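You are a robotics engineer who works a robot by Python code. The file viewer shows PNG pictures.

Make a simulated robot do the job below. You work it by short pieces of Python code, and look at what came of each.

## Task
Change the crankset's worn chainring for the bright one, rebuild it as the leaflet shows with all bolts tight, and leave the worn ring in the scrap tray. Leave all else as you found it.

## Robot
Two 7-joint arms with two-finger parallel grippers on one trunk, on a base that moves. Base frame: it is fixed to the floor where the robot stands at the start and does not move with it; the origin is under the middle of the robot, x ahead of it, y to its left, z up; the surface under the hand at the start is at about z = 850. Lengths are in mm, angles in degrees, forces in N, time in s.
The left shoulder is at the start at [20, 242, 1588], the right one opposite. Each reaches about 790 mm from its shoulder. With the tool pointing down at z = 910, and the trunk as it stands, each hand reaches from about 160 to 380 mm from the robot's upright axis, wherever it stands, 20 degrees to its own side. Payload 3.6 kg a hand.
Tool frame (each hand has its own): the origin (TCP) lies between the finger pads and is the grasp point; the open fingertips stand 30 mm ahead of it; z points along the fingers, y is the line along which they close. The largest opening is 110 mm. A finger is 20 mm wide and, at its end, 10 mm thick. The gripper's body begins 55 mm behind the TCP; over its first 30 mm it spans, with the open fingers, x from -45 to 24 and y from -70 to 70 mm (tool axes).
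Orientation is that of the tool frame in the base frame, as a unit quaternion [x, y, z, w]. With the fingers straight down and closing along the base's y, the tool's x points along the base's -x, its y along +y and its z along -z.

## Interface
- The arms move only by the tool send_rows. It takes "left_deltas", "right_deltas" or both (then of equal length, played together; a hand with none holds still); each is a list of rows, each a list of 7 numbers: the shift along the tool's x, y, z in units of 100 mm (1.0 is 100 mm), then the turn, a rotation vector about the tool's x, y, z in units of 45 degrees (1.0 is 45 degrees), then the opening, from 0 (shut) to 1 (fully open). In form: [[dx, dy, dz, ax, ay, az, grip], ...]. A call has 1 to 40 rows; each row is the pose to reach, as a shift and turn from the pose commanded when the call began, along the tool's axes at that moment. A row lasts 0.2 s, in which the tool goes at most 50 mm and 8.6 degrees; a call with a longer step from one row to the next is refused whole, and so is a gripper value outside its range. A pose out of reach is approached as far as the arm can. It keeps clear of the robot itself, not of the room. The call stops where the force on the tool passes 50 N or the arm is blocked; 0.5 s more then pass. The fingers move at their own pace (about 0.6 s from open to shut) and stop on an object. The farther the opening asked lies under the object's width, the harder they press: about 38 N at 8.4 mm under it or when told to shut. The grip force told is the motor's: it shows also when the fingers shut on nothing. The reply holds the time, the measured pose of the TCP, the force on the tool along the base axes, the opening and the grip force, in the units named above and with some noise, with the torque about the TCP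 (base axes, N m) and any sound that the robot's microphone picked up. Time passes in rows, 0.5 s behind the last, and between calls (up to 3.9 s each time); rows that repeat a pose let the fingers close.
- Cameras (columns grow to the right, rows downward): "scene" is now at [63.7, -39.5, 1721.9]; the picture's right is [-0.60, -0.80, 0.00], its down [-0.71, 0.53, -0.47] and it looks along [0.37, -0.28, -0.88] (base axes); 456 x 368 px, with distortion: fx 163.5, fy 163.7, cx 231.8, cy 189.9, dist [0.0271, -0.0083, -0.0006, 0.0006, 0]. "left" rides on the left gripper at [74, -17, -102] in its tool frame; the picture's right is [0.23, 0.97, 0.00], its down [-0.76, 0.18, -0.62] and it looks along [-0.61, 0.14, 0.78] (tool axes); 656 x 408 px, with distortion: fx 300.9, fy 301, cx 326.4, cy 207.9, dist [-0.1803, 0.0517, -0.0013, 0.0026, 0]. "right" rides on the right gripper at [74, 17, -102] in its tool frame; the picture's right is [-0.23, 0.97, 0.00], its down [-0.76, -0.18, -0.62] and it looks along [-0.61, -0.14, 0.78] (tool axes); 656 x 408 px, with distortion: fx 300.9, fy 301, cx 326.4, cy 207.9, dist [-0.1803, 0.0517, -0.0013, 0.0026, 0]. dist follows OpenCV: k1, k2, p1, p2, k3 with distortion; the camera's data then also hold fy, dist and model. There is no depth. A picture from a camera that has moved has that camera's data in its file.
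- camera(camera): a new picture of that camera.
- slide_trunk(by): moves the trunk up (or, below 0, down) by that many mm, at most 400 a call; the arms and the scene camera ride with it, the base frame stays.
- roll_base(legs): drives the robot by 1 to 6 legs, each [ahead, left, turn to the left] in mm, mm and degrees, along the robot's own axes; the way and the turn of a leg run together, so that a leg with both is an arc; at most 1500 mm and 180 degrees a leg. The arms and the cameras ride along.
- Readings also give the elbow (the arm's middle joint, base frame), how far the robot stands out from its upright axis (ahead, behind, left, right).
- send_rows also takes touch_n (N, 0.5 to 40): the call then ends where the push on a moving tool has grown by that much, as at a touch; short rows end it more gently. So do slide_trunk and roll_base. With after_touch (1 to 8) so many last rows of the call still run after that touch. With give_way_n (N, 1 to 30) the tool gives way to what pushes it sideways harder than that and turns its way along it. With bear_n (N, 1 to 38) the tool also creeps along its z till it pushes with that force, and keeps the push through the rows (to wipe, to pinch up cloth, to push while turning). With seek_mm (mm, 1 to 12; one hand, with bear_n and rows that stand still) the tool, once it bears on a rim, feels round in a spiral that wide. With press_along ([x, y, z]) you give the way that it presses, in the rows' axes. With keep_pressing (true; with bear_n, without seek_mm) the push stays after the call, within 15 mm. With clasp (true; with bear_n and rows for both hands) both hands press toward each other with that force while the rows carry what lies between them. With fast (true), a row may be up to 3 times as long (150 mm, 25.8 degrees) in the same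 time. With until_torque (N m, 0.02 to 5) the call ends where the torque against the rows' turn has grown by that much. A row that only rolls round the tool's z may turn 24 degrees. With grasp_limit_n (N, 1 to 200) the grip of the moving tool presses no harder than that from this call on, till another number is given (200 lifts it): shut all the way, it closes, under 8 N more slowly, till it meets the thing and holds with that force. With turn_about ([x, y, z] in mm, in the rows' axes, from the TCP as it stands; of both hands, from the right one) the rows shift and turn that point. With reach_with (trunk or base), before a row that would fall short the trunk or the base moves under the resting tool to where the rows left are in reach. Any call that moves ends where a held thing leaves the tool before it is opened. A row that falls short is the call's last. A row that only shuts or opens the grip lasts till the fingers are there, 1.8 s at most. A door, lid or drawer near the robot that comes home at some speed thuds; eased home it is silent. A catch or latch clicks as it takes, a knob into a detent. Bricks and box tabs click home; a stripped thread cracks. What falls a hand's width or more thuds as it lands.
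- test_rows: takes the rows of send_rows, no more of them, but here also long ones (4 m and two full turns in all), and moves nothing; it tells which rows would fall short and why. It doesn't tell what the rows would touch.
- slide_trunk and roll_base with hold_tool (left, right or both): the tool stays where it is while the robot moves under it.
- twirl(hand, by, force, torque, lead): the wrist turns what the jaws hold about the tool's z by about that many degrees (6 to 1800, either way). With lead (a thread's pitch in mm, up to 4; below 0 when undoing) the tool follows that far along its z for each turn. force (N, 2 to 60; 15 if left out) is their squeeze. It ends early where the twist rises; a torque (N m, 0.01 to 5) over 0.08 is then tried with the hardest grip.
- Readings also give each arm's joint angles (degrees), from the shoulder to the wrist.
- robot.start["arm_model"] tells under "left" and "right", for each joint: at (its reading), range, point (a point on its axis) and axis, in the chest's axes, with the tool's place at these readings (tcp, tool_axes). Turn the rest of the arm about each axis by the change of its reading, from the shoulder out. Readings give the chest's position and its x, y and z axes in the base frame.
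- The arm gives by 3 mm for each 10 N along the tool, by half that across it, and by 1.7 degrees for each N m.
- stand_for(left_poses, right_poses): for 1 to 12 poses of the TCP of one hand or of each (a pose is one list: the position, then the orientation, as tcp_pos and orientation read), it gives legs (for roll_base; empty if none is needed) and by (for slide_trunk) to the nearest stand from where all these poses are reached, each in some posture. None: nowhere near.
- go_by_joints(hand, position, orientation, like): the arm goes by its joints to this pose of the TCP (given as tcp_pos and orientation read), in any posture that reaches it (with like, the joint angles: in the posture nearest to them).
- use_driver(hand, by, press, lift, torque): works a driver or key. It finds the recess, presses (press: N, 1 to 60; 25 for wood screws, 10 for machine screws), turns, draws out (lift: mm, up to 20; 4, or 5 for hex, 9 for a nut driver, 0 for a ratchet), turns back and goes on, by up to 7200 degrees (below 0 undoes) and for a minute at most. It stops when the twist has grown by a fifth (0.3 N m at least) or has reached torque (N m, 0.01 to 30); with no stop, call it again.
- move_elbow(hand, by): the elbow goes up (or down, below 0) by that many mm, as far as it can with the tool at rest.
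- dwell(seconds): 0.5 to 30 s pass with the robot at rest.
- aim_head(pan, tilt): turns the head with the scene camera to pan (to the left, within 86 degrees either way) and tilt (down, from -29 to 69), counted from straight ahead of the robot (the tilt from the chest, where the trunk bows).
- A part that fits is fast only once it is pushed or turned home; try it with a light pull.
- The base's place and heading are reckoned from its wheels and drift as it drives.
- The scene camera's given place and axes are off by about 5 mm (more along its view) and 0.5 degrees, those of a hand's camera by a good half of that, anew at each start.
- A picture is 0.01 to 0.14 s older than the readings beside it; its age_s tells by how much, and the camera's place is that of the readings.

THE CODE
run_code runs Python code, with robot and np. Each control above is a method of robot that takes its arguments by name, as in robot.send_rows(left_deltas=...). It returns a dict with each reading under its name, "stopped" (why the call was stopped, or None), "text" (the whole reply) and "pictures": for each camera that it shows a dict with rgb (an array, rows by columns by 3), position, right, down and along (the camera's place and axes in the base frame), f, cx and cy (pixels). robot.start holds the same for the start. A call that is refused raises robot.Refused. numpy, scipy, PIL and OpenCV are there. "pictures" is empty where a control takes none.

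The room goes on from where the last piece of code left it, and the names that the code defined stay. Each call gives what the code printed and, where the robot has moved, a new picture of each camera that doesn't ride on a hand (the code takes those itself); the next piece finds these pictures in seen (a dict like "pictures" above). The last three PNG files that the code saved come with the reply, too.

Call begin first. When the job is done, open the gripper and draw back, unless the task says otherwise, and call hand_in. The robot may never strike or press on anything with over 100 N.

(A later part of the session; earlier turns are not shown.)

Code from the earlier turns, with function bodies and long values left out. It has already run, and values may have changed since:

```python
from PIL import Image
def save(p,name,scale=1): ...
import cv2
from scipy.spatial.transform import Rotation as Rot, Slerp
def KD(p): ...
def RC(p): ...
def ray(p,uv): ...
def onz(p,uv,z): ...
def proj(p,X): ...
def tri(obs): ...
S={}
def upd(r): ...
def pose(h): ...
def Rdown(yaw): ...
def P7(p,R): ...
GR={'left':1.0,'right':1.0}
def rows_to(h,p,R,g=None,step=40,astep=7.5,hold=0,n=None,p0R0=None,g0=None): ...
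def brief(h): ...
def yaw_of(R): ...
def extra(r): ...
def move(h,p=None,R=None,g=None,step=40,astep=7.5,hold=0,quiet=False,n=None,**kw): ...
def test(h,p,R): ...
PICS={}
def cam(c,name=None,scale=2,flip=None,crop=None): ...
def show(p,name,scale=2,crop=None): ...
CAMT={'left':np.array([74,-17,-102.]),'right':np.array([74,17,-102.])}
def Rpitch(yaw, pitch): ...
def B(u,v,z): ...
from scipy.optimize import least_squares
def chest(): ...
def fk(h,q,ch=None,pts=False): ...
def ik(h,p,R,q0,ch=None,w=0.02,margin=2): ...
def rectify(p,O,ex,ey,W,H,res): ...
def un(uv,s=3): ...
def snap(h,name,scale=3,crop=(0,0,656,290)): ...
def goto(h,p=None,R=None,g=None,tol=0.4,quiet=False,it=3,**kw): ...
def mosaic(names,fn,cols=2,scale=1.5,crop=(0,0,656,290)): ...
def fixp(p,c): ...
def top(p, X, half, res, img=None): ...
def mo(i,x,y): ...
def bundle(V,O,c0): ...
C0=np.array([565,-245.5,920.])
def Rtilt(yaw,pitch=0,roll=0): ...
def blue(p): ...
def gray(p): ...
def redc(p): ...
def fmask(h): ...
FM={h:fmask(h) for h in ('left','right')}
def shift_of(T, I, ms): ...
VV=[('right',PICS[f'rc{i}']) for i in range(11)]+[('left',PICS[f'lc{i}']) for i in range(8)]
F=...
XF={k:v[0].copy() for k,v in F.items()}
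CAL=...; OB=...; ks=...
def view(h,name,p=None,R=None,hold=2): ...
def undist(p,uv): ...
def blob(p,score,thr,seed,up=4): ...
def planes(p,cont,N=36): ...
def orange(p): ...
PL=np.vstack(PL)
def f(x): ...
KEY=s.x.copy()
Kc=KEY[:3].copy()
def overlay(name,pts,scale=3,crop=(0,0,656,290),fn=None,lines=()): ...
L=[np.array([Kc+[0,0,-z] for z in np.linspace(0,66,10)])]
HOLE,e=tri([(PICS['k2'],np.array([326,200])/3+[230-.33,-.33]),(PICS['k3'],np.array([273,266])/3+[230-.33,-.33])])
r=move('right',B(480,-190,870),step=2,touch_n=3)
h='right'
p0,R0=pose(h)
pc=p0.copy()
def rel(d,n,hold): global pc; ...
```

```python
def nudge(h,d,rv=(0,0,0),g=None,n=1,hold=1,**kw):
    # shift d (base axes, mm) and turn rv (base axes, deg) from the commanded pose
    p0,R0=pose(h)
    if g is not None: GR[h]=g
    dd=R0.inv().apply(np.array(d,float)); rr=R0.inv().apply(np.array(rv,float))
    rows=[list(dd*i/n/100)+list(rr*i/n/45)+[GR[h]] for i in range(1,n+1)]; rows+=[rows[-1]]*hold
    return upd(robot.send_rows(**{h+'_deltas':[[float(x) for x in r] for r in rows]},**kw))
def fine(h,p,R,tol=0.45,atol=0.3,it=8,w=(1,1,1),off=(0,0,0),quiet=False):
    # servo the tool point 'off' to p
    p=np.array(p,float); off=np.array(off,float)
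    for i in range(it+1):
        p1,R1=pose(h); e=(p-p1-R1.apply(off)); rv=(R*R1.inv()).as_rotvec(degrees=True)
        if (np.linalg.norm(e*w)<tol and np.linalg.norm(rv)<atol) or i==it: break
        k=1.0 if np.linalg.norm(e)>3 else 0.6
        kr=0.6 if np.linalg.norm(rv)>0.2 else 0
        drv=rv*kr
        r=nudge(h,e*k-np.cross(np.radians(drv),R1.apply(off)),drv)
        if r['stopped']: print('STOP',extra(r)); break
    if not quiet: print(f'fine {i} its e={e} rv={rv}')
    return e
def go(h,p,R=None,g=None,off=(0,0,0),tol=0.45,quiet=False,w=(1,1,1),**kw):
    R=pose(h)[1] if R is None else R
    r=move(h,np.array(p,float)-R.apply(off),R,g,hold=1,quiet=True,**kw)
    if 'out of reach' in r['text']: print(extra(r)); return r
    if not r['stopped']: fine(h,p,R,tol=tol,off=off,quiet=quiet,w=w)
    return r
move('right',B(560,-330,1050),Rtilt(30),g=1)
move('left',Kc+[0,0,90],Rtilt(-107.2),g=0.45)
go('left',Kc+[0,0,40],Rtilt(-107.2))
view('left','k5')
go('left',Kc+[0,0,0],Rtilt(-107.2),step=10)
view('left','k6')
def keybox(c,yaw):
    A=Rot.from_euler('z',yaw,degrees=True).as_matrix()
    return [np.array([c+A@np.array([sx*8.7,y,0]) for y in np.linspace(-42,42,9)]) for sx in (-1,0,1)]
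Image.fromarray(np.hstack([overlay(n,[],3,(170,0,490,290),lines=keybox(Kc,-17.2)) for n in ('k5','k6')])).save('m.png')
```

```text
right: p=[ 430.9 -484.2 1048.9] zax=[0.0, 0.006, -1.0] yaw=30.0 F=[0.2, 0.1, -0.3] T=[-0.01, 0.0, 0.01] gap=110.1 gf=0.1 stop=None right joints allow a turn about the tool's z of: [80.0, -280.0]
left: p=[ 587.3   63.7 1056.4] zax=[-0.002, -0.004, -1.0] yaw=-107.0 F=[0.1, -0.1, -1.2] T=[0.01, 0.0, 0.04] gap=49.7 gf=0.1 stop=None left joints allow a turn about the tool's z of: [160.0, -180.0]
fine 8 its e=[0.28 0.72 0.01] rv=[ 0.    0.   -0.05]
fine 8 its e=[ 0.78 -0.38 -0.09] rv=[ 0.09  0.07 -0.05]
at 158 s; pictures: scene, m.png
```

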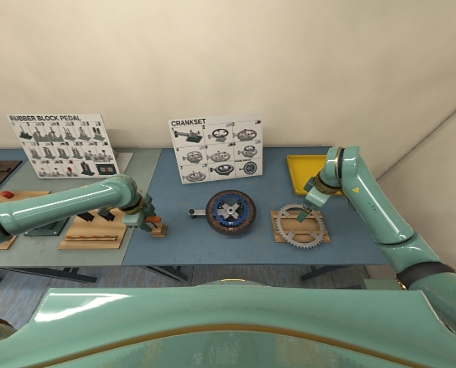

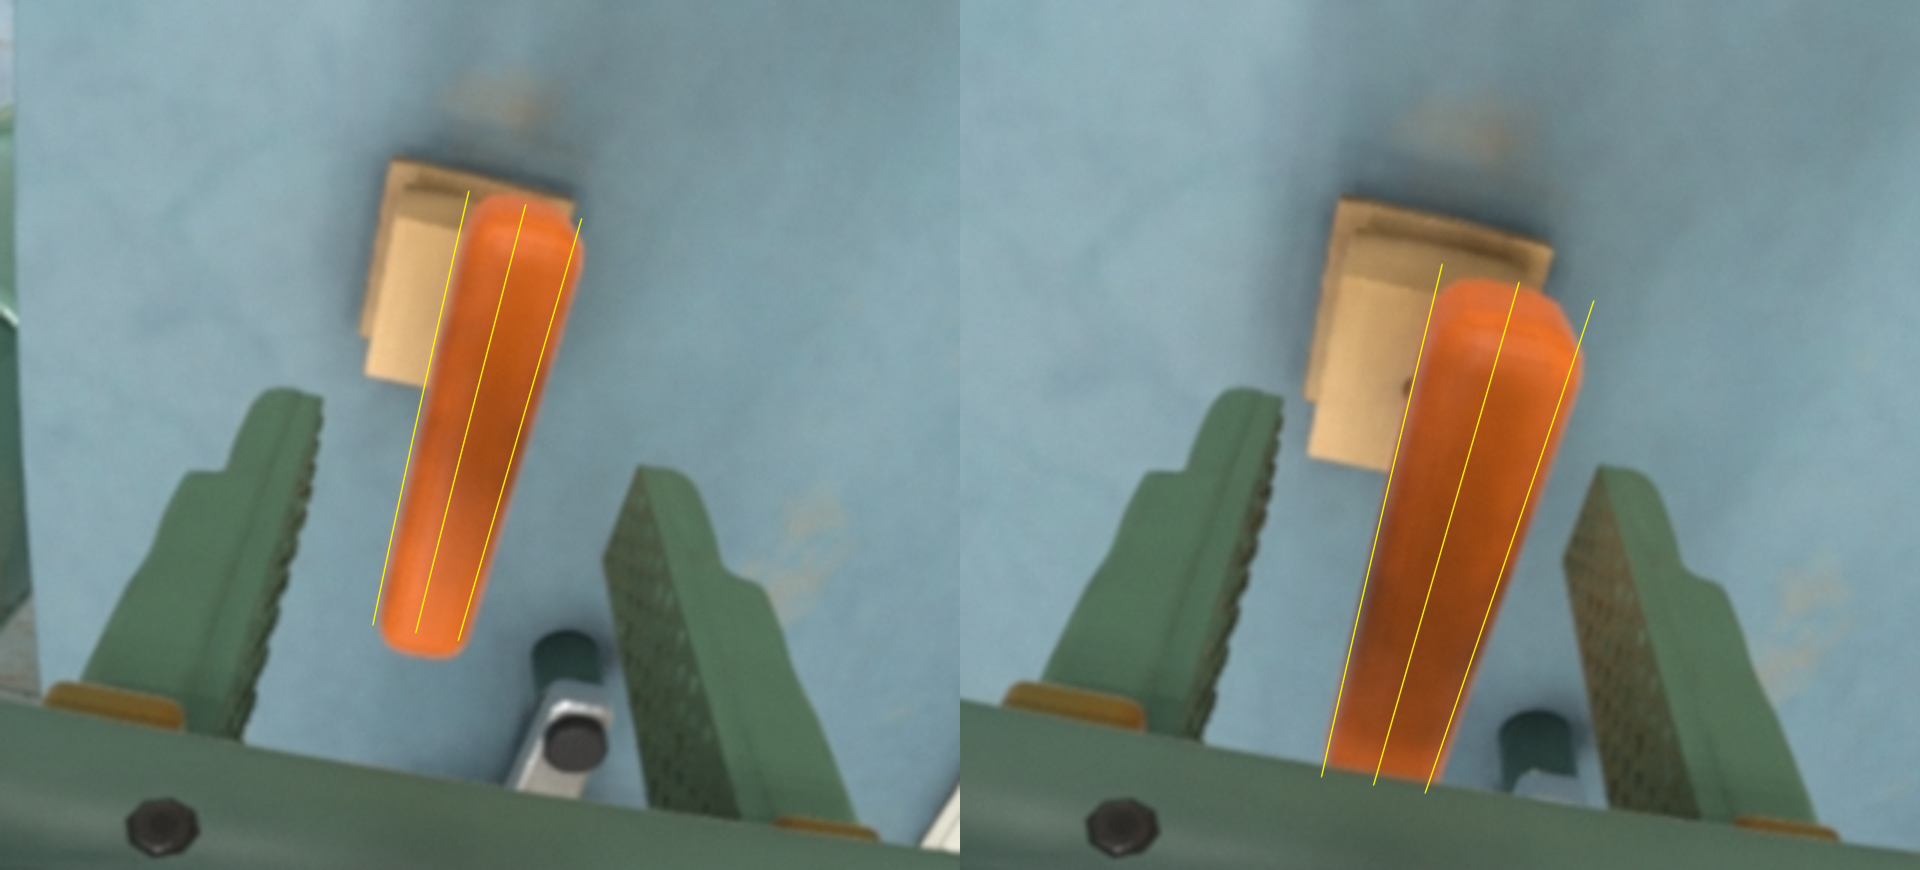

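```python
p=PICS['k5']; tp,tR=p['tcp']
def totool(p,X): return p['tcp'][1].inv().apply(np.array(X)-p['tcp'][0])
def tool_ray(p,uv):
    return totool(p,p['position']), p['tcp'][1].inv().apply(ray(p,uv))
def on_tool(p,uv,ax,val):
    o,d=tool_ray(p,uv); return o+d*(val-o[ax])/d[ax]
for q in (p,dict(p['raw'],tcp=p['tcp'])):
    print('cam in tool',totool(q,q['position']))
    for uv in ((323,398),(641,465),(603,555)):
        print(on_tool(q,np.array(uv)/3+[170-.33,-.33],2,30))
PL2=[]
for n,seed in (('k3',(320,150)),('k4',(330,140)),('k5',(330,140))):
    p=PICS[n]; PL2.append(planes(p,blob(p,orange(p),55,seed)))
def fitkey(PL,x0):
    def f(x):
        A=Rot.from_euler('zxy',[x[3],x[8],x[9]],degrees=True).as_matrix()
        return PL[:,:3]@x[:3]+np.abs(PL[:,:3]@A)@(x[4:7]/2-x[7])+x[7]-PL[:,3]
    s=least_squares(f,x0); return s.x,s.fun.std()
print(fitkey(np.vstack(PL2+[PL]),np.r_[KEY,0,0]))
for i in range(3):
    P_=PL2[i]; x=KEY
    A=Rot.from_euler('z',x[3],degrees=True).as_matrix()
    s=least_squares(lambda c:P_[:,:3]@c+np.abs(P_[:,:3]@A)@(x[4:7]/2-x[7])+x[7]-P_[:,3],x[:3]); print(s.x,s.fun.std())
print(brief('left'))
```

```text
cam in tool [  71.39  -14.92 -100.13]
[  9.5  -24.06  30.  ]
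[ 9.48 28.03 30.  ]
[-8.83 27.46 30.  ]
cam in tool [  74.47  -16.08 -104.1 ]
[ 10.45 -25.23  30.  ]
[10.4  28.51 30.  ]
[-8.5  27.94 30.  ]
(array([590.18,  62.24, 965.16, -17.39,  17.13,  83.27,  21.71,   5.99,  -1.26,  -0.21]), np.float64(0.528499956081108))
[591.39  66.33 968.5 ] 0.18966646065162507
[589.12  61.44 964.33] 0.13976388087820452
[590.81  62.53 966.58] 0.11456813565892814
left: p=[589.1  62.6 966. ] zax=[0.001, -0.002, -1.0] yaw=-107.2 F=[0.4, 0.1, -0.5] T=[0.0, 0.0, -0.01] gap=49.7 gf=0.0 stop=None
at 158 s; pictures: none, as the robot has not moved
```

```python
for n,uvs in (('lt',[(465,423),(507,434)]),('rt',[(1396-960,440),(1437-960,433)])):
    p=PICS[n]
    for q in (p,dict(p['raw'],tcp=p['tcp'])):
        print(n,totool(q,q['position']),[on_tool(q,np.array(uv)/3+[170-.33,-.33],2,30) for uv in uvs])
ims=[]
for n,cr in (('k4',(180,100,240,160)),('k4',(410,155,470,215)),('rc2',(190,160,250,220)),('rc2',(420,110,480,170)),('lt',(300,120,360,180)),('rt',(295,120,355,180))):
    p=PICS[n]
    if 'raw' not in p: p=dict(fixp(p,CAL['right']),tcp=p['tcp'],raw=p); PICS[n+'c']=p; n=n+'c'
    tp,tR=p['tcp']; g=0 if n in('lt','rt') else 55
    L=[np.array([tp+tR.apply(v) for v in ([10,s*g,0],[10,s*g,30],[-10,s*g,30],[-10,s*g,0])]) for s in (-1,1)]
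    ims.append(overlay(n,[],10,cr,lines=L))
Image.fromarray(np.vstack([np.hstack(ims[:3]),np.hstack(ims[3:])])).save('m.png')
```

```text
lt [ 68.51 -15.85 -99.87] [array([ 7.16, -2.47, 30.  ]), array([ 6.79,  4.44, 30.  ])]
lt [  71.6   -17.01 -103.84] [array([ 8.12, -2.94, 30.  ]), array([ 7.74,  4.19, 30.  ])]
rt [  73.56   17.36 -102.33] [array([ 7.66, -2.59, 30.  ]), array([ 7.34,  4.19, 30.  ])]
rt [  71.23   17.4  -104.2 ] [array([ 6.24, -3.27, 30.  ]), array([ 5.92,  3.57, 30.  ])]
at 158 s; pictures: m.png
```

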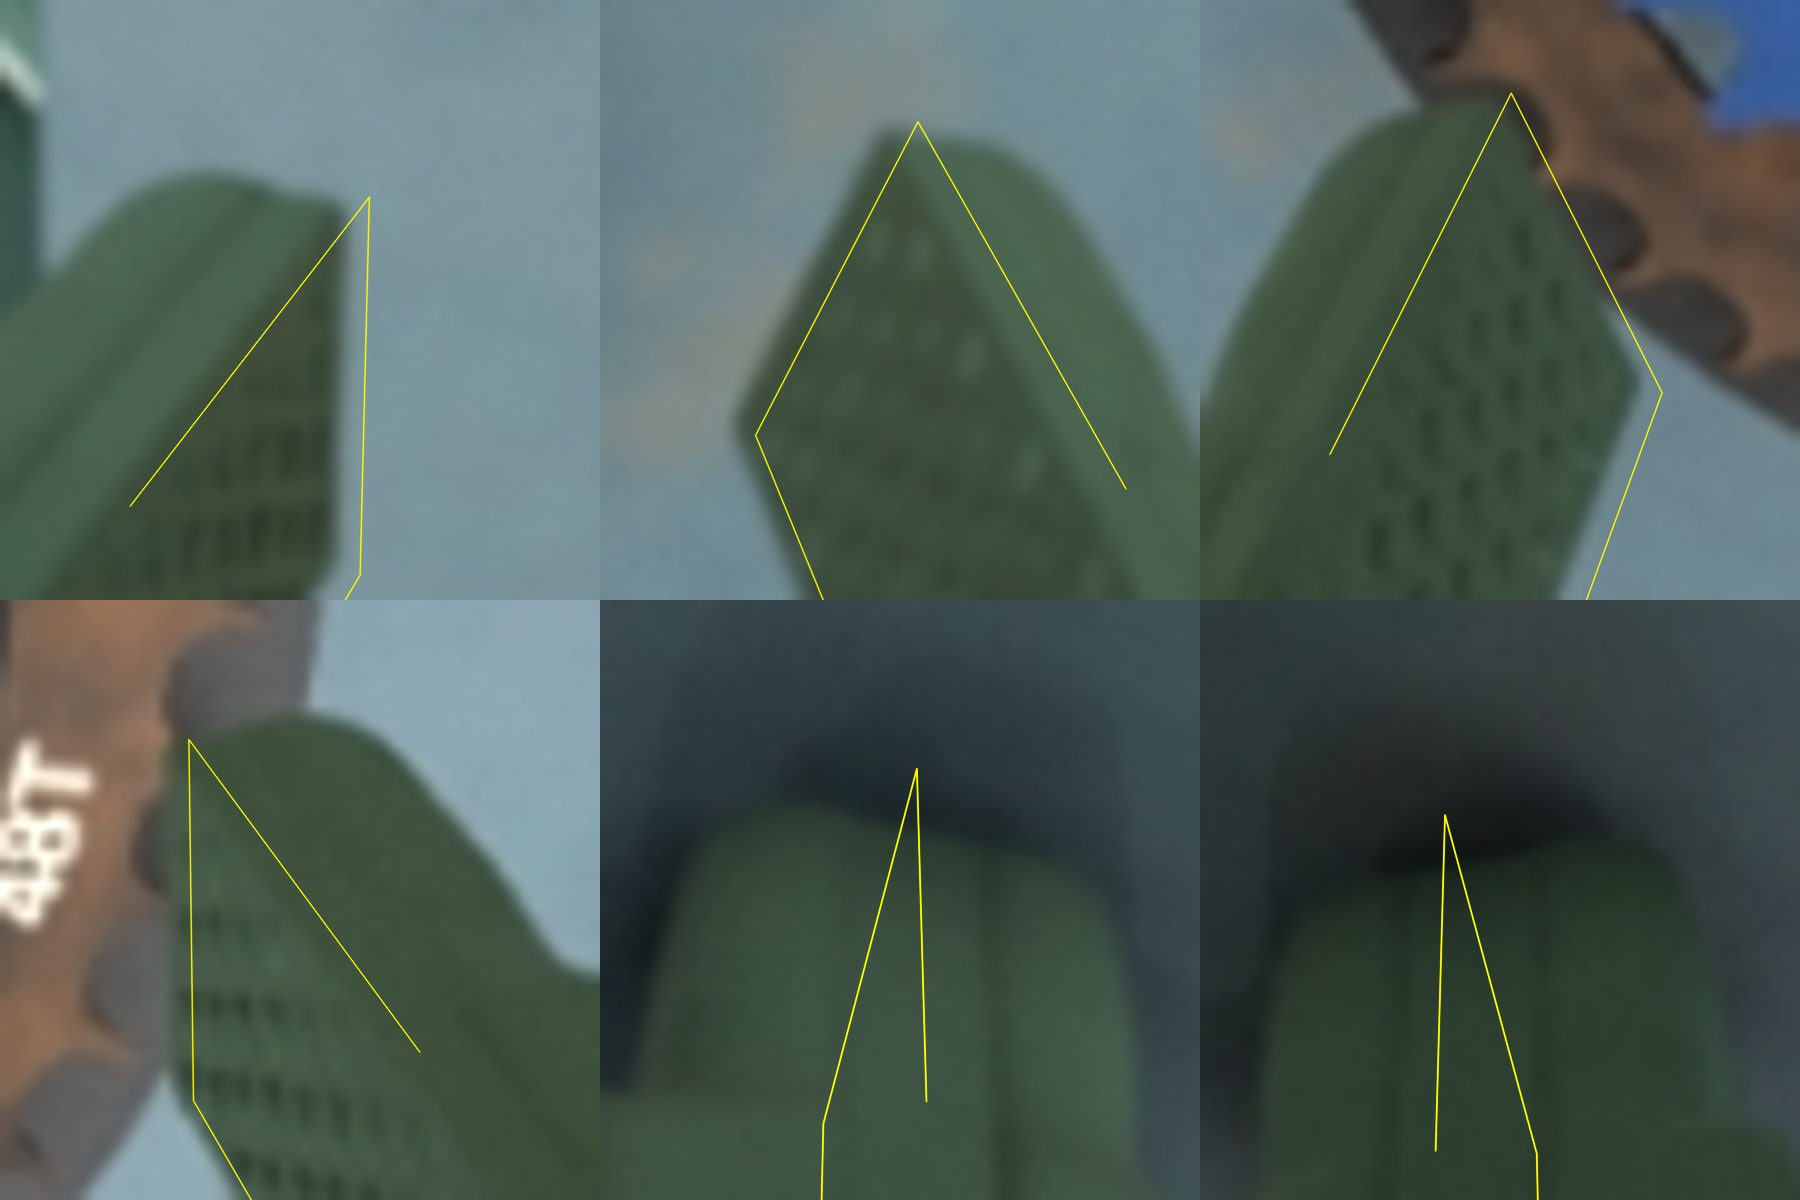

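```python
for h in ('left','right'):
    r=robot.camera(camera=h); print(r.keys()); print(r['text'])
    p=r['pictures'][h]; tp,tR=pose(h)
    print(tR.inv().apply(p['position']-tp), (tR.inv().as_matrix()@RC(p).T).T.round(4).tolist())
for n,p in PICS.items():
    if 'tcp' in p:
        q=p.get('raw',p); tp,tR=p['tcp']
        print(n,tR.inv().apply(q['position']-tp),Rot.from_matrix(tR.inv().as_matrix()@RC(q).T).as_euler('xyz',degrees=True),round(yaw_of(tR)),q['age_s'])
```

```text
dict_keys(['stopped', 'text', 'taken', 'pictures'])
taken
[  72.44  -16.68 -103.11] [[0.227, 0.9739, -0.0021], [-0.7625, 0.1764, -0.6225], [-0.6059, 0.1429, 0.7826]]
dict_keys(['stopped', 'text', 'taken', 'pictures'])
taken
[  73.18   17.97 -103.45] [[-0.2273, 0.9738, -0.0004], [-0.7612, -0.1779, -0.6237], [-0.6074, -0.1415, 0.7817]]
c1 [  72.06   15.95 -102.26] [-38.57  -0.15 103.07] 0 0.051
rc0 [  71.62   17.86 -103.19] [-38.47   0.1  103.11] 0 0.022
rc1 [  72.13   16.73 -103.43] [-38.51   0.05 103.16] 45 0.04
rc2 [  73.17   15.51 -102.29] [-38.47  -0.01 103.06] 90 0.027
rc3 [  74.7    14.61 -102.15] [-38.58  -0.01 103.15] 135 0.048
rc4 [  74.05   15.51 -102.07] [-38.51   0.04 103.11] 180 0.034
rc5 [  74.47   15.63 -103.81] [-38.64  -0.05 103.12] 120 0.025
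rc6 [  72.73   15.17 -104.93] [-38.46  -0.09 103.13] 70 0.034
rc7 [  73.1    15.27 -103.49] [-38.7    0.05 103.14] 90 0.029
rc8 [  71.73   17.47 -101.7 ] [-38.4   -0.09 103.15] 45 0.037
rc9 [  72.69   16.55 -103.25] [-38.67  -0.09 103.02] 20 0.051
rc10 [  72.62   18.69 -102.83] [-38.54  -0.04 103.01] 10 0.039
lc0 [  74.1   -16.29 -101.81] [-38.54   0.01  76.94] 0 0.032
lc1 [  72.4   -17.37 -104.14] [-38.5    0.11  76.76] -30 0.041
lc2 [  74.92  -15.86 -102.42] [-38.59   0.01  76.88] -60 0.034
lc3 [  74.8   -16.63 -102.78] [-38.54  -0.05  77.05] -90 0.028
lc4 [  74.05  -17.27 -102.46] [-38.65   0.02  76.74] -100 0.023
lc5 [  72.14  -16.94 -102.85] [-38.52  -0.1   76.87] -140 0.049
lc6 [  73.24  -18.44 -102.33] [-38.43   0.11  76.85] 170 0.041
lc7 [  72.66  -17.95 -103.57] [-38.58  -0.13  76.94] 120 0.034
k0 [  74.4   -16.81 -103.  ] [-38.47  -0.04  76.87] -18 0.041
k1 [  74.9   -16.25 -103.55] [-38.6   -0.11  77.  ] -100 0.046
k2 [  73.19  -16.75 -103.11] [-38.55  -0.05  76.96] -17 0.052
k3 [  74.99  -15.9  -102.63] [-38.56   0.09  77.  ] -107 0.037
k4 [  73.05  -18.17 -101.22] [-38.55  -0.16  76.96] -107 0.032
lt [  71.6   -17.01 -103.84] [-38.6    0.07  76.9 ] -60 0.033
rt [  71.23   17.4  -104.2 ] [-38.52   0.15 103.19] 30 0.036
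k5 [  74.47  -16.08 -104.1 ] [-38.52   0.09  76.89] -107 0.054
k6 [  72.44  -16.68 -103.11] [-38.5    0.12  76.88] -107 0.031
rc2c [  73.17   15.51 -102.29] [-38.47  -0.01 103.06] 90 0.027
at 158 s; pictures: none, as the robot has not moved
```

```python
RCT={'left':Rot.from_euler('xyz',[-38.53,0,76.9],degrees=True),'right':Rot.from_euler('xyz',[-38.53,0,103.1],degrees=True)}
def from_tcp(h,p,mix=1.0):
    q=dict(p); R=Rot.from_matrix(RC(p).T)*RCT[h].inv()
    q['position']=mix*(p['tcp'][0]+R.apply(CAMT[h]))+(1-mix)*np.array(p['position']); return q
def run_bundle(mix):
    W=[(h,from_tcp(h,p,mix)) for h,p in VV]
    def f(x):
        c={'left':x[:6],'right':x[6:12]}; r=[]
        Xs=x[12:].reshape(-1,3)
        for i,(h,p) in enumerate(W):
            idx=[(j,uv) for j,k in enumerate(ks) for ii,uv in OB[k] if ii==i]
            if idx: r.append((proj(fixp(p,c[h]),Xs[[j for j,_ in idx]])-np.array([uv for _,uv in idx])).ravel())
        return np.r_[np.concatenate(r),x[:3]/3,x[3:6]/0.3,x[6:9]/3,x[9:12]/0.3]
    s=least_squares(f,np.r_[CAL['left'],CAL['right'],np.ravel([XF[k] for k in ks])])
    print(mix,s.fun[:-12].std(),s.x[:12],s.x[12:18]); return s
for mix in (0,0.5,1): s=run_bundle(mix)
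```

```text
0 0.7654889073043308 [ 1.05 -0.12  5.1   0.01 -0.25 -0.03 -0.58 -2.46 -0.03 -0.47  0.31  0.15] [ 565.3  -245.34  906.75  505.29 -226.08  917.88]
0.5 0.5472036946562076 [ 0.22  0.8   4.61  0.19 -0.1   0.03 -1.1  -1.93 -0.77 -0.41  0.37  0.18] [ 564.97 -245.76  905.95  504.67 -226.47  917.23]
1 0.7301232196505655 [-0.65  1.77  4.    0.38  0.05  0.09 -1.65 -1.35 -1.62 -0.34  0.43  0.21] [ 564.64 -246.17  905.14  504.02 -226.84  916.58]
at 158 s; pictures: none, as the robot has not moved
```

```python
s=run_bundle(0.5); CAL={'left':s.x[:6],'right':s.x[6:12]}
for j,k in enumerate(ks): XF[k]=s.x[12+3*j:15+3*j]
h='right'
move(h,C0+[0,-10,75],Rtilt(70),hold=2)
pref=cam(h); pref['tcp']=pose(h); qref=fixp(pref,CAL[h])
def imshift(p):
    # true camera translation relative to the reference picture, from patches
    A=[];b=[]
    q=dict(qref,rgb=p['rgb'])
    pts=[];uvs=[]
    for k,(X0,fn,half) in F.items():
        if top(q,XF[k],half+3,1,FM[h]).min()<0.5: continue
        T=top(qref,XF[k],half,0.25,fn(qref)); I=top(q,XF[k],half+6,0.25,fn(p))
        sft,sc=shift_of(T,I,24)
        if sft is not None and sc>0.8: pts.append(XF[k]); uvs.append(proj(q,XF[k]-0.25*np.r_[sft,0])[0])
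    def f(x):
        qq=dict(q); qq['position']=q['position']+x[:3]
        qq['right'],qq['down'],qq['along']=Rot.from_rotvec(np.radians(x[3:])).apply(RC(q))
        return np.r_[(proj(qq,pts)-np.array(uvs)).ravel(),x[3:]*0.5]
    x=least_squares(f,np.zeros(6)).x
    return x[:3]+np.cross(np.radians(x[3:]),pref['tcp'][0]-q['position']),x[3:]
pc=np.zeros(3)
for d in ([0,0,0],[1,0,0],[1,0,0],[-1,0,0],[-.5,0,0],[-.5,0,0],[-1,0,0],[0,1,0],[0,1,0],[0,-1,0],[0,-1,0],[0,0,-1],[0,0,-1],[0,0,2],[1,0,0]):
    nudge(h,d); pc+=d; p=cam(h)
    print('cmd',pc,'true',*imshift(p),'tcp',pose(h)[0]-pref['tcp'][0],'cam',p['position']-pref['position'])
```

```text
0.5 0.5472036946562076 [ 0.22  0.8   4.61  0.19 -0.1   0.03 -1.1  -1.93 -0.77 -0.41  0.37  0.18] [ 564.97 -245.76  905.95  504.67 -226.47  917.23]
right: p=[ 565.  -255.   996.5] zax=[-0.001, -0.006, -1.0] yaw=69.9 F=[-0.2, 1.4, 0.0] T=[-0.03, 0.02, -0.03] gap=110.1 gf=0.0 stop=None right joints allow a turn about the tool's z of: [20.0, -270.0]
cmd [0. 0. 0.] true [ 0.07  0.12 -0.22] [-0.02 -0.07 -0.02] tcp [ 0.1  0.  -0.2] cam [-0.1  0.1 -0.2]
cmd [1. 0. 0.] true [ 0.62 -0.64 -0.14] [-0.04 -0.04 -0.05] tcp [ 0.4 -1.6  0. ] cam [ 1.3 -0.8 -0.2]
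cmd [2. 0. 0.] true [ 1.95 -0.85 -0.55] [-0.04 -0.05 -0.05] tcp [ 0.6 -1.3  0.1] cam [ 1.1 -0.3 -1. ]
cmd [1. 0. 0.] true [ 1.3  -1.75 -0.88] [-0.05 -0.07 -0.05] tcp [-0.1 -1.3 -0.9] cam [0.8 0.9 0.2]
cmd [0.5 0.  0. ] true [ 1.27 -1.82 -0.93] [-0.04 -0.01 -0.03] tcp [-0.2 -1.3 -1. ] cam [0.8 0.9 0.1]
cmd [0. 0. 0.] true [ 0.8  -2.41 -0.8 ] [-0.01 -0.02 -0.05] tcp [ 1.4 -3.3  0. ] cam [ 0.4 -0.4 -0.8]
cmd [-1.  0.  0.] true [ 0.16 -1.85 -0.15] [-0.05 -0.09 -0.06] tcp [-0.8 -2.7 -0.2] cam [ 2.  -1.8  1.1]
cmd [-1.  1.  0.] true [-0.08 -1.64 -1.16] [-0.02 -0.06 -0.05] tcp [-1.2 -1.5 -1.2] cam [ 0.8 -0.5 -0.7]
cmd [-1.  2.  0.] true [ 0.75 -0.36 -1.51] [-0.04 -0.03 -0.03] tcp [ 0.4 -0.1 -1.3] cam [ 1.6  1.2 -1.4]
cmd [-1.  1.  0.] true [-0.13 -1.07 -0.89] [-0.04 -0.03 -0.05] tcp [ 0.  -1.3 -0.9] cam [-0.1 -0.3 -0.4]
cmd [-1.  0.  0.] true [-0.08 -2.04 -1.37] [-0.03 -0.04 -0.04] tcp [-1.7 -2.3 -1.5] cam [-0.8 -0.9 -0.5]
cmd [-1.  0. -1.] true [ 0.22 -3.18 -2.19] [ 0.01 -0.05 -0.04] tcp [ 0.1 -3.6 -2.4] cam [ 0.8 -2.2 -1.8]
cmd [-1.  0. -2.] true [-0.11 -2.68 -2.6 ] [-0.02 -0.03 -0.04] tcp [-0.3 -3.2 -2.7] cam [ 0.3 -1.8 -2.2]
cmd [-1.  0.  0.] true [-0.57 -2.7  -1.34] [-0.01 -0.04 -0.02] tcp [-0.9 -2.8 -1.2] cam [-0.1 -2.2 -0.3]
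cmd [0. 0. 0.] true [ 0.65 -3.78 -1.74] [-0.02 -0.08 -0.06] tcp [ 0.4 -4.2 -1.9] cam [ 1.  -1.7 -1.5]
at 169 s; pictures: scene
```

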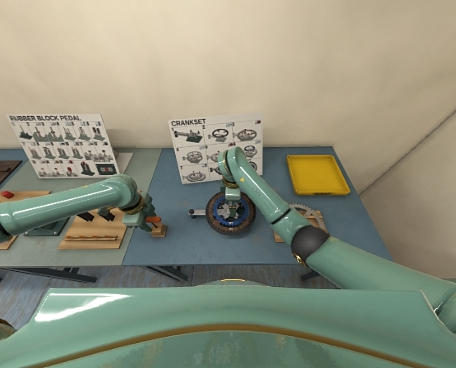

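```python
def toolcam(h,p):
    # the picture with its camera expressed in the tool frame (fixed mount + calibration)
    q=dict(p.get('raw',p)); q['position']=CAMT[h].copy(); q['right'],q['down'],q['along']=RCT[h].as_matrix().T
    return fixp(q,CAL[h])
def view(h,name,p=None,R=None,hold=2):
    if p is not None or R is not None:
        r=move(h,p,R,hold=hold,quiet=True)
        if 'out of reach' in r['text']: print(name,extra(r))
    q0=cam(h); q0['tcp']=pose(h); q=fixp(from_tcp(h,q0,0.5),CAL[h]); q['raw']=q0; q['h']=h; PICS[name]=q; return q
for n,uvs in (('k5',[(323,398),(641,465),(603,555)]),('lt',[(465,423),(507,434)]),('rt',[(436,440),(477,433)])):
    q=toolcam(PICS[n]['h'],PICS[n]); print(n,q['position'],[onz(q,np.array(uv)/3+[170-.33,-.33],30) for uv in uvs])
def key_in_tool(p,seed=(335,150)):
    q=toolcam('left',p); P_=planes(q,blob(q,orange(q),55,seed),N=72)
    a=np.arange(72)*5; P_=P_[~((a>18)&(a<188))]
    x=KEY
    def f(c):
        A=Rot.from_euler('z',90+c[2],degrees=True).as_matrix()
        return P_[:,:3]@np.r_[c[:2],0]+np.abs(P_[:,:3]@A)@(x[4:7]/2-x[7])+x[7]-P_[:,3]
    s=least_squares(f,[0,0,0]); return s.x,s.fun.std()
print(key_in_tool(view('left','k7')))
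```

```text
k5 [ 70.64 -15.99 -98.89] [array([  9.5 , -25.32,  30.  ]), array([ 9.46, 26.23, 30.  ]), array([-8.64, 25.64, 30.  ])]
lt [ 70.64 -15.99 -98.89] [array([10.13, -3.01, 30.  ]), array([ 9.77,  3.84, 30.  ])]
rt [  76.19   16.38 -101.4 ] [array([11.17, -3.39, 30.  ]), array([10.86,  3.33, 30.  ])]
(array([-0.41,  0.31, -0.45]), np.float64(0.0928010529865844))
at 169 s; pictures: none, as the robot has not moved
```

```python
r=nudge('left',[0,0,0],g=0,hold=5); print(brief('left'))
KEYGRIP=pose('left')
r=nudge('left',[0,0,25],n=5,hold=1); print(brief('left'),extra(r))
r=nudge('left',[0,0,55],n=5,hold=1); print(brief('left'),extra(r))
view('left','k8'); print(key_in_tool(PICS['k8']))
show(PICS['k8'],'m',3,(170,0,490,290))
```

```text
left: p=[588.7  62.3 965.8] zax=[0.002, 0.001, -1.0] yaw=-107.2 F=[-0.3, 0.8, -0.2] T=[0.06, 0.01, -0.01] gap=17.4 gf=38.1 stop=None
left: p=[590.2  62.7 992.2] zax=[0.002, 0.001, -1.0] yaw=-107.2 F=[-0.6, 0.5, 0.3] T=[0.04, -0.02, 0.02] gap=17.4 gf=37.8 stop=None left joints allow a turn about the tool's z of: [150.0, -180.0]
left: p=[ 588.4   63.6 1045.7] zax=[0.003, -0.0, -1.0] yaw=-107.1 F=[0.0, -0.7, -0.3] T=[-0.01, -0.02, -0.01] gap=17.4 gf=37.6 stop=None left joints allow a turn about the tool's z of: [160.0, -180.0]
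(array([-0.82,  1.27, -2.65]), np.float64(0.1501788929515368))
at 173 s; pictures: scene, m.png
```

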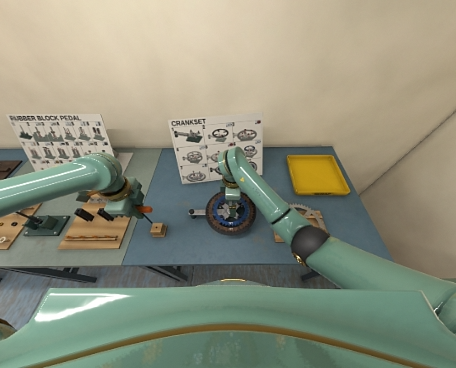

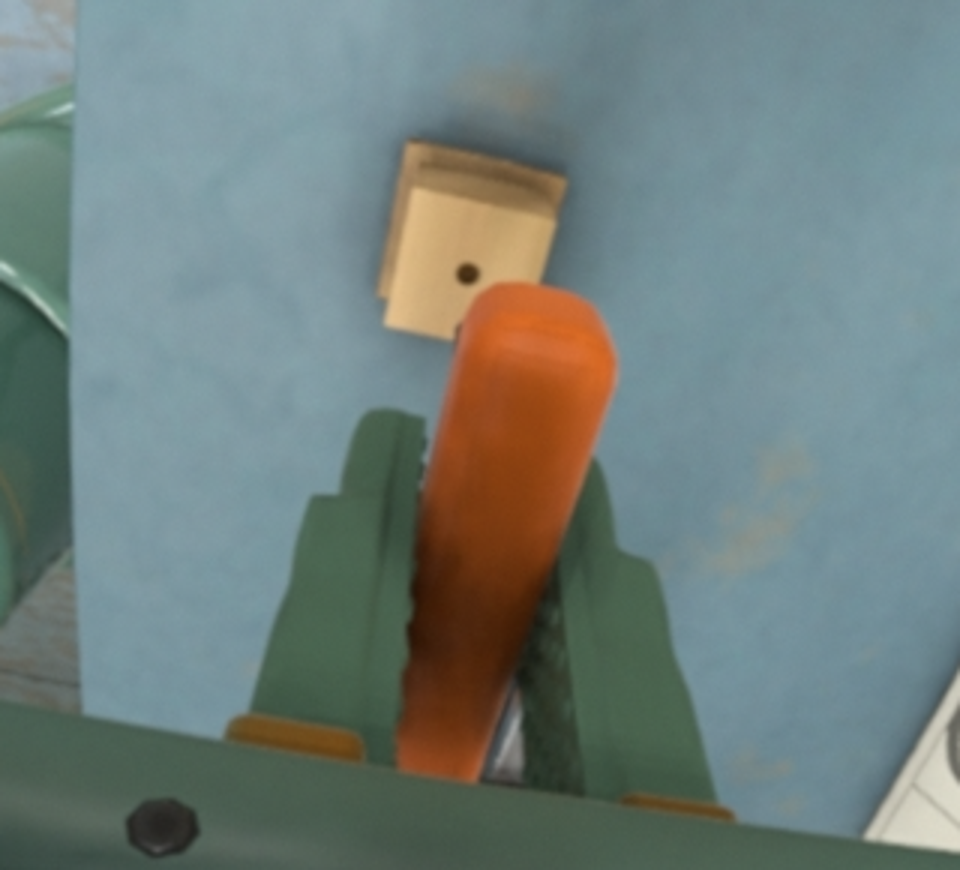

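```python
CC=np.array([XF['sq'][0],XF['sq'][1],0]); TH=27.4
def pol(r,a,z,c=None):
    c=CC if c is None else c
    return np.array([c[0]+r*np.cos(np.radians(a)),c[1]+r*np.sin(np.radians(a)),z])
def circ(c,r,n=37): return np.array([pol(r,a,c[2],c) for a in np.linspace(0,360,n)])
for i in range(11):
    p=PICS[f'rc{i}']; PICS[f'R{i}']=dict(fixp(from_tcp('right',p,0.5),CAL['right']),raw=p,h='right')
ims=[];ims2=[]
for n,k in (('R9',1),('R9',2),('R9',3),('R8',1),('R3',3),('R1',2)):
    b=pol(52,TH+90*k,917.2); uv=proj(PICS[n],b)[0].round().astype(int); cr=(uv[0]-27,uv[1]-30,uv[0]+27,uv[1]+24)
    ims.append(overlay(n,[],12,cr,lines=[circ(b+[0,0,1.5],8),circ(b+[0,0,8],5)]))
Image.fromarray(np.vstack([np.hstack(ims[:3]),np.hstack(ims[3:])])).save('m.png')
```

```text
at 173 s; pictures: m.png
```

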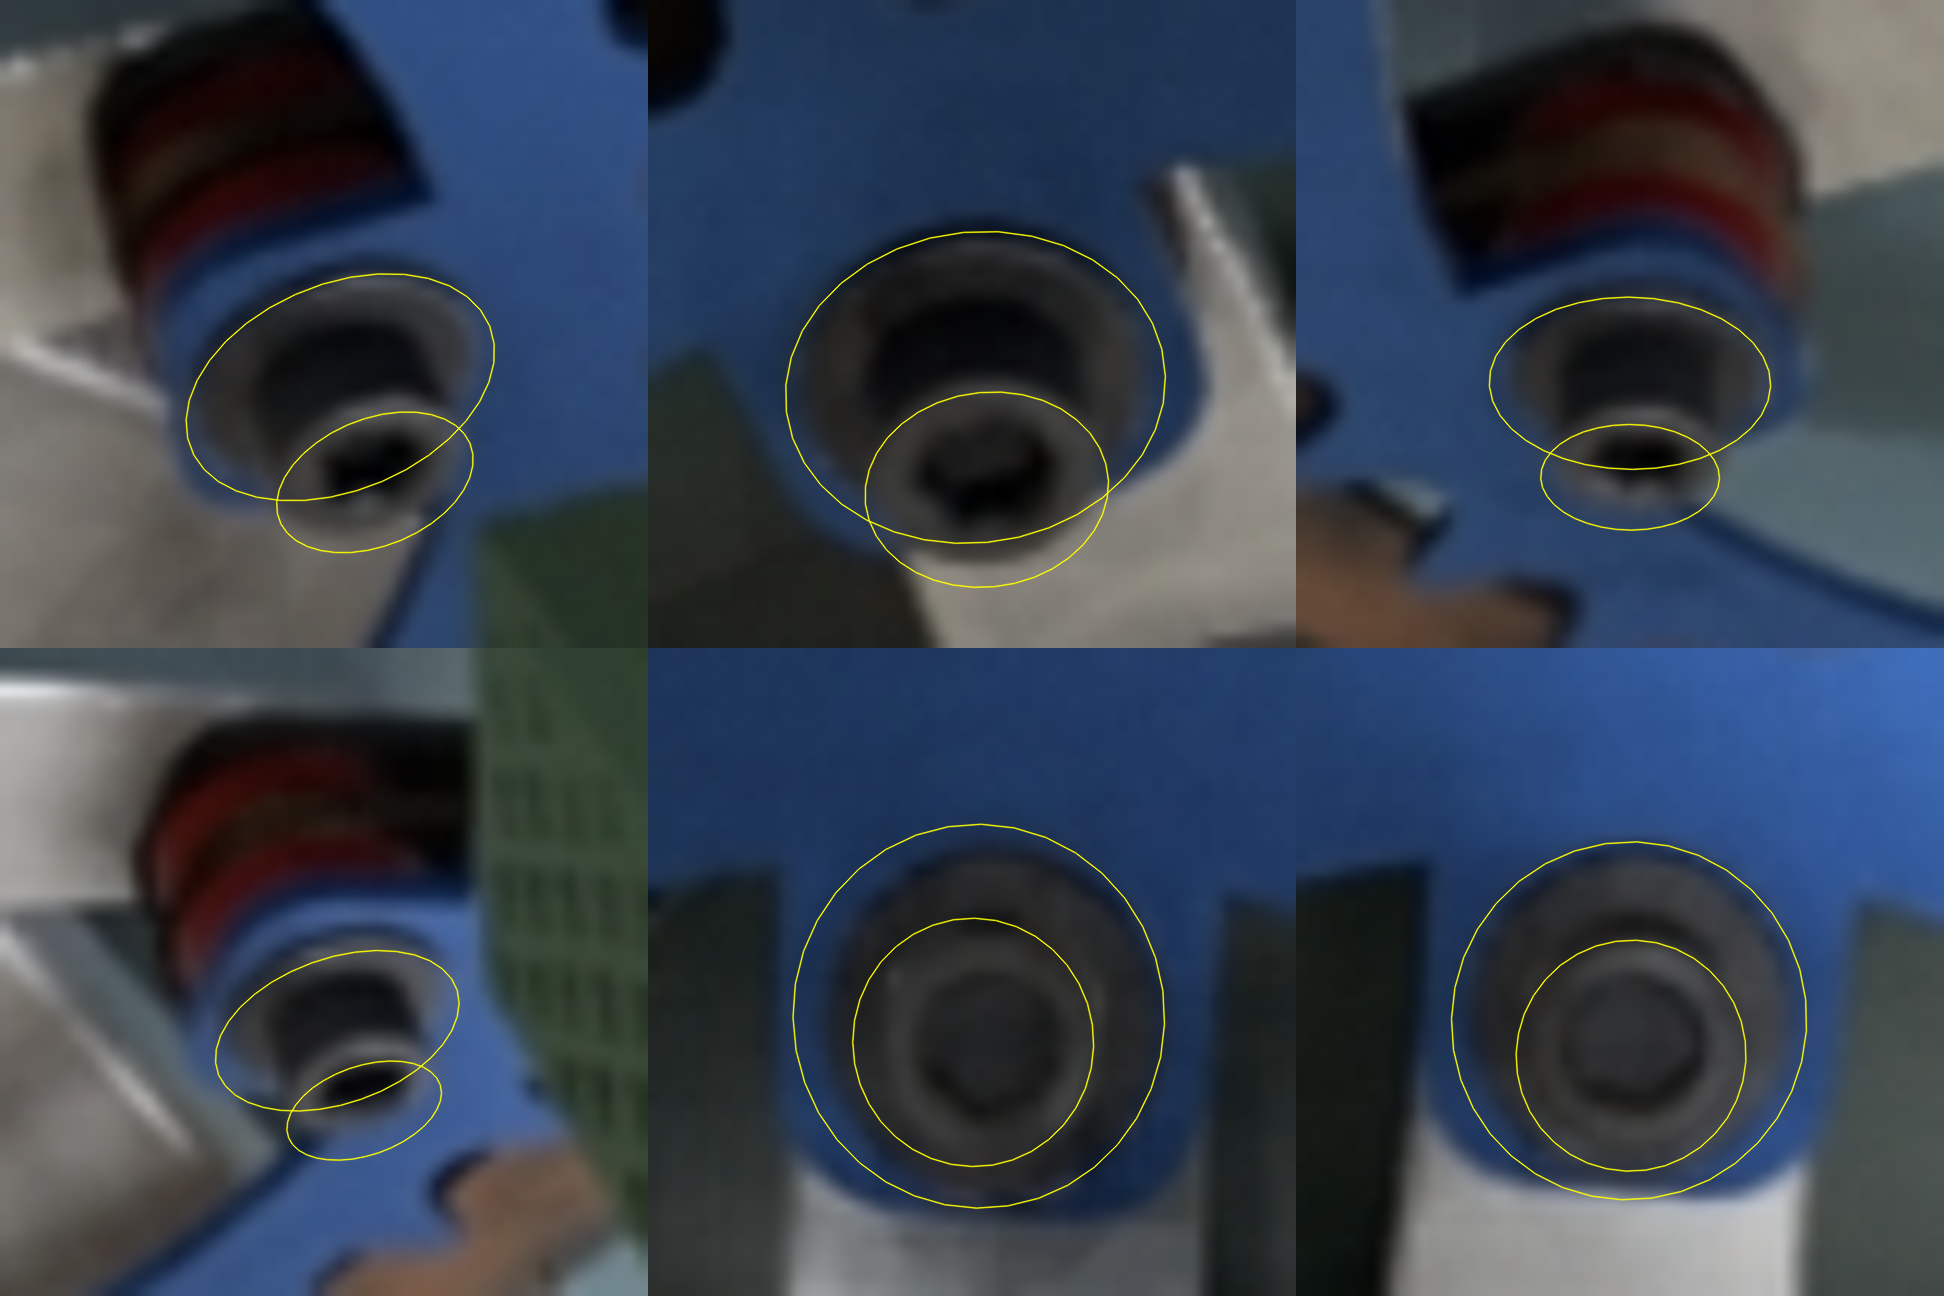

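```python
def watch_pose(h,target,az,dist,tilt,off=22):
    # camera looks along azimuth az, 'tilt' from the vertical; target lies 'off' deg from the tool axis
    d=np.array([np.sin(np.radians(tilt))*np.cos(np.radians(az)),np.sin(np.radians(tilt))*np.sin(np.radians(az)),-np.cos(np.radians(tilt))])
    R=Rtilt(az+(6 if h=='right' else -6),tilt-off); cp=np.array(target)-d*dist
    return cp-R.apply(CAMT[h]),R
WP,WR=watch_pose('right',CC+[0,0,940],66,270,60)
print(WP,test('right',WP+[0,0,30],WR))
move('right',C0+[-40,-130,110],Rtilt(72,10),g=1)
move('right',WP,WR)
print(S['right_elbow'],S['right_joint angles'])
move('left',Kc+[0,0,130])
move('left',CC+[0,0,1090],Rtilt(-107.2))
go('left',CC+[0,0,1055],Rtilt(-107.2))
view('right','w0'); PICS['w0']['L']=pose('left'); show(PICS['w0'],'m',3)
```

```text
[ 523.46 -349.44 1040.18] every row is in reach
right: p=[ 523.7 -372.3 1031.7] zax=[0.056, 0.174, -0.983] yaw=71.9 F=[-0.7, -0.9, 0.1] T=[-0.01, -0.01, 0.01] gap=110.1 gf=0.1 stop=None right joints allow a turn about the tool's z of: [110.0, -240.0]
right: p=[ 523.4 -350.6 1040. ] zax=[0.193, 0.579, -0.792] yaw=71.8 F=[-0.2, -0.2, -0.2] T=[-0.01, 0.01, 0.03] gap=110.1 gf=0.1 stop=None right joints allow a turn about the tool's z of: [10.0, -220.0]
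[230.7, -364.9, 1092.5] [18.3, -6.7, 1.9, 99.2, 155.0, 145.7, 45.6]
left: p=[ 589.5   63.  1095. ] zax=[0.0, 0.0, -1.0] yaw=-107.1 F=[0.1, -0.7, -0.7] T=[0.0, -0.01, 0.0] gap=17.4 gf=38.0 stop=None left joints allow a turn about the tool's z of: [170.0, -180.0]
left: p=[ 564.1 -245.2 1094.5] zax=[0.001, -0.002, -1.0] yaw=-107.1 F=[-1.1, -0.5, 0.0] T=[0.01, 0.01, 0.01] gap=17.4 gf=37.5 stop=None left joints allow a turn about the tool's z of: [200.0, -190.0]
fine 3 its e=[0.17 0.24 0.2 ] rv=[-0.07  0.09 -0.05]
at 181 s; pictures: scene, m.png
```

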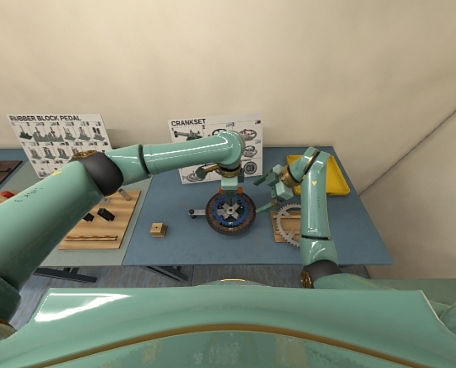

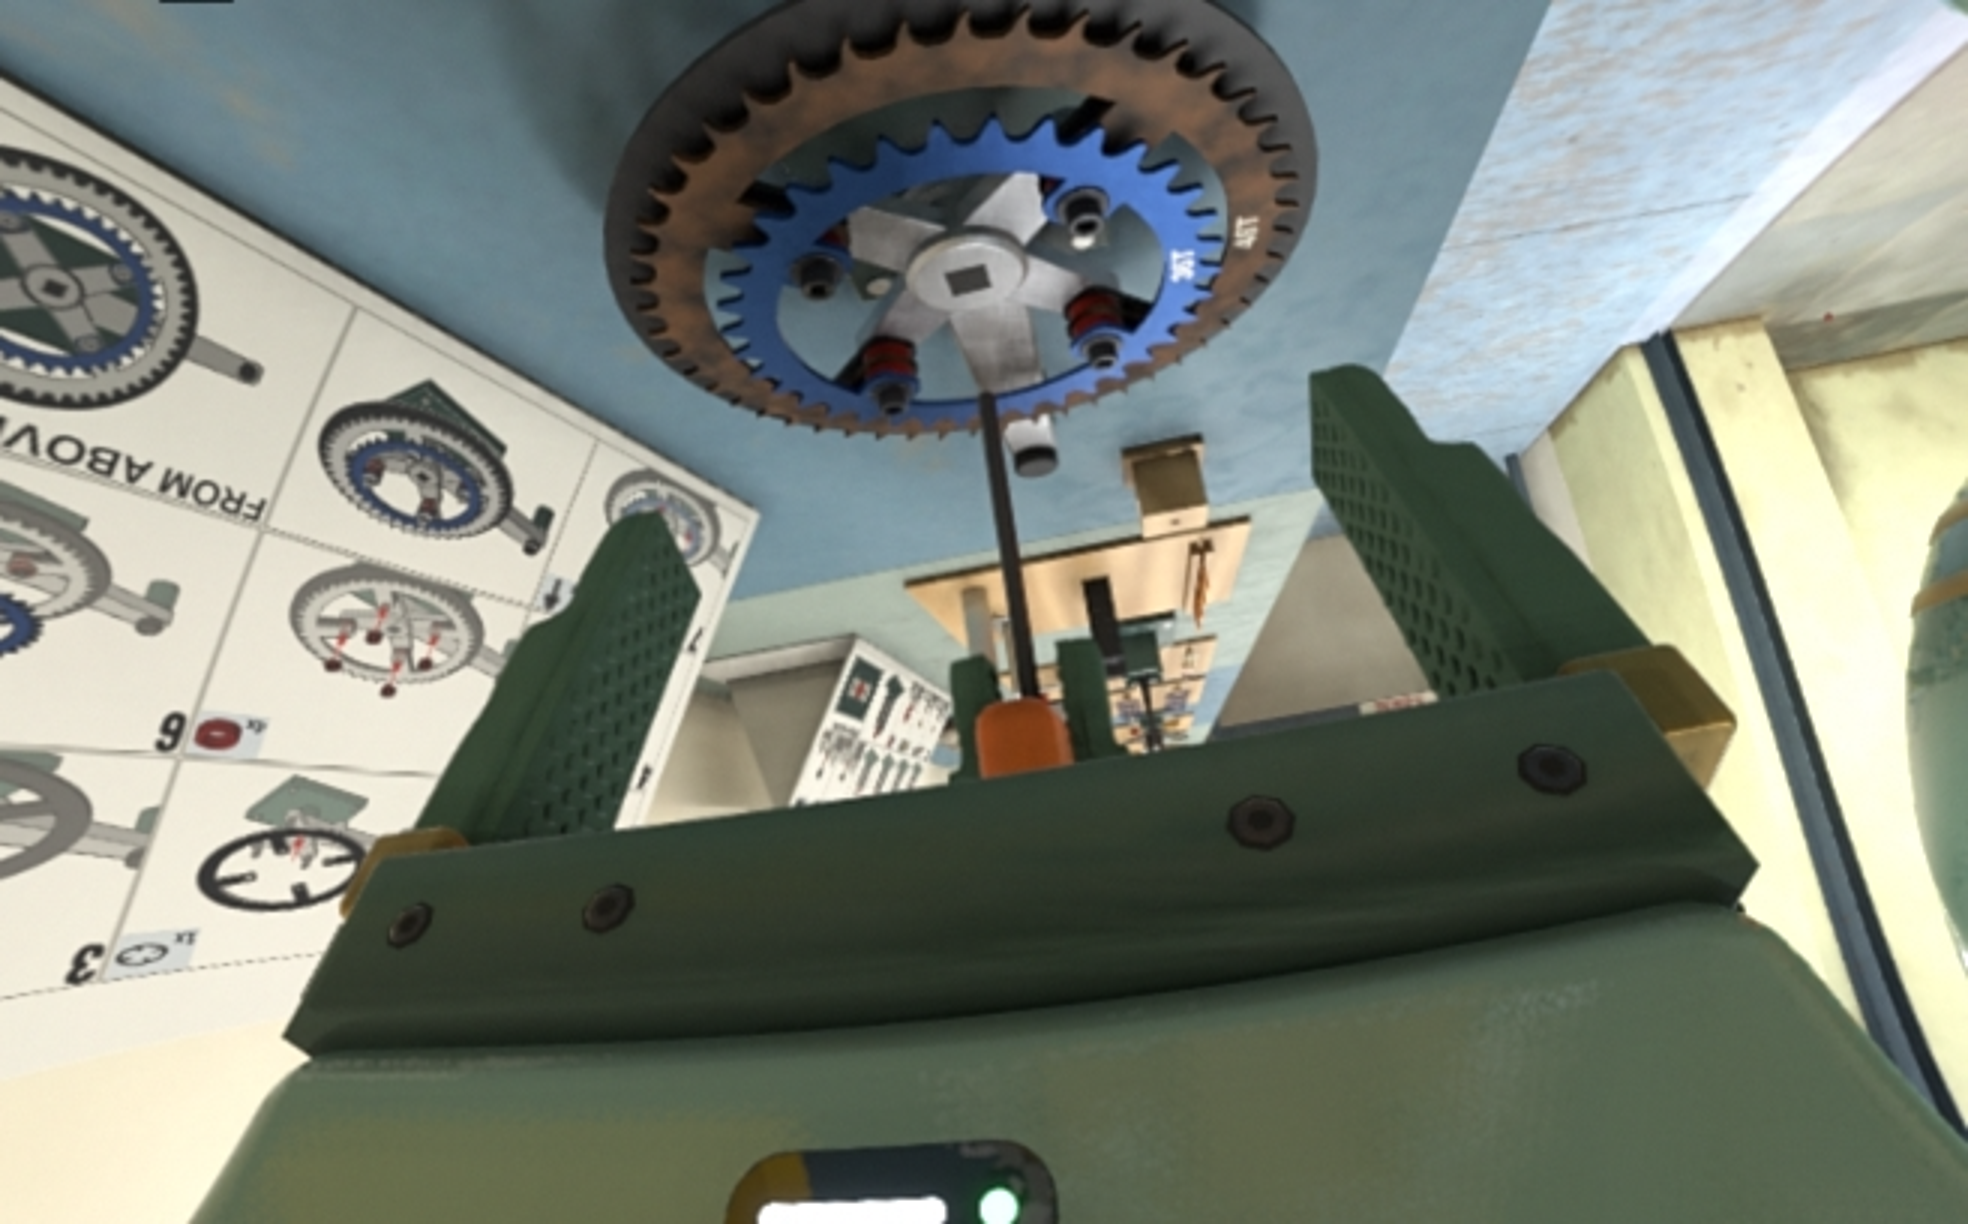

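```python
for n,yw in (('w1',-30),('w2',-190),('w3',-107.2)):
    move('left',CC+[0,0,1050],Rtilt(-107.2),quiet=True)
    go('left',CC+[0,0,1050],Rtilt(yw))
    view('right',n); PICS[n]['L']=pose('left')
ims=[]
for n in ('w0','w1','w2','w3'):
    tp,tR=PICS[n]['L']; L=[np.array([tp+tR.apply([0,0,z]) for z in np.linspace(10,110,11)])]
    ims.append(overlay(n,[tp+tR.apply([0,0,110])],7,(300,105,370,245),lines=L))
Image.fromarray(np.hstack(ims)).save('m.png')
```

```text
fine 8 its e=[0.87 0.34 0.3 ] rv=[-0.08  0.14 -0.09]
fine 8 its e=[-0.63  0.64 -0.4 ] rv=[ 0.01  0.11 -0.02]
fine 7 its e=[ 0.37  0.14 -0.1 ] rv=[ 0.07 -0.09 -0.21]
at 208 s; pictures: scene, m.png
```

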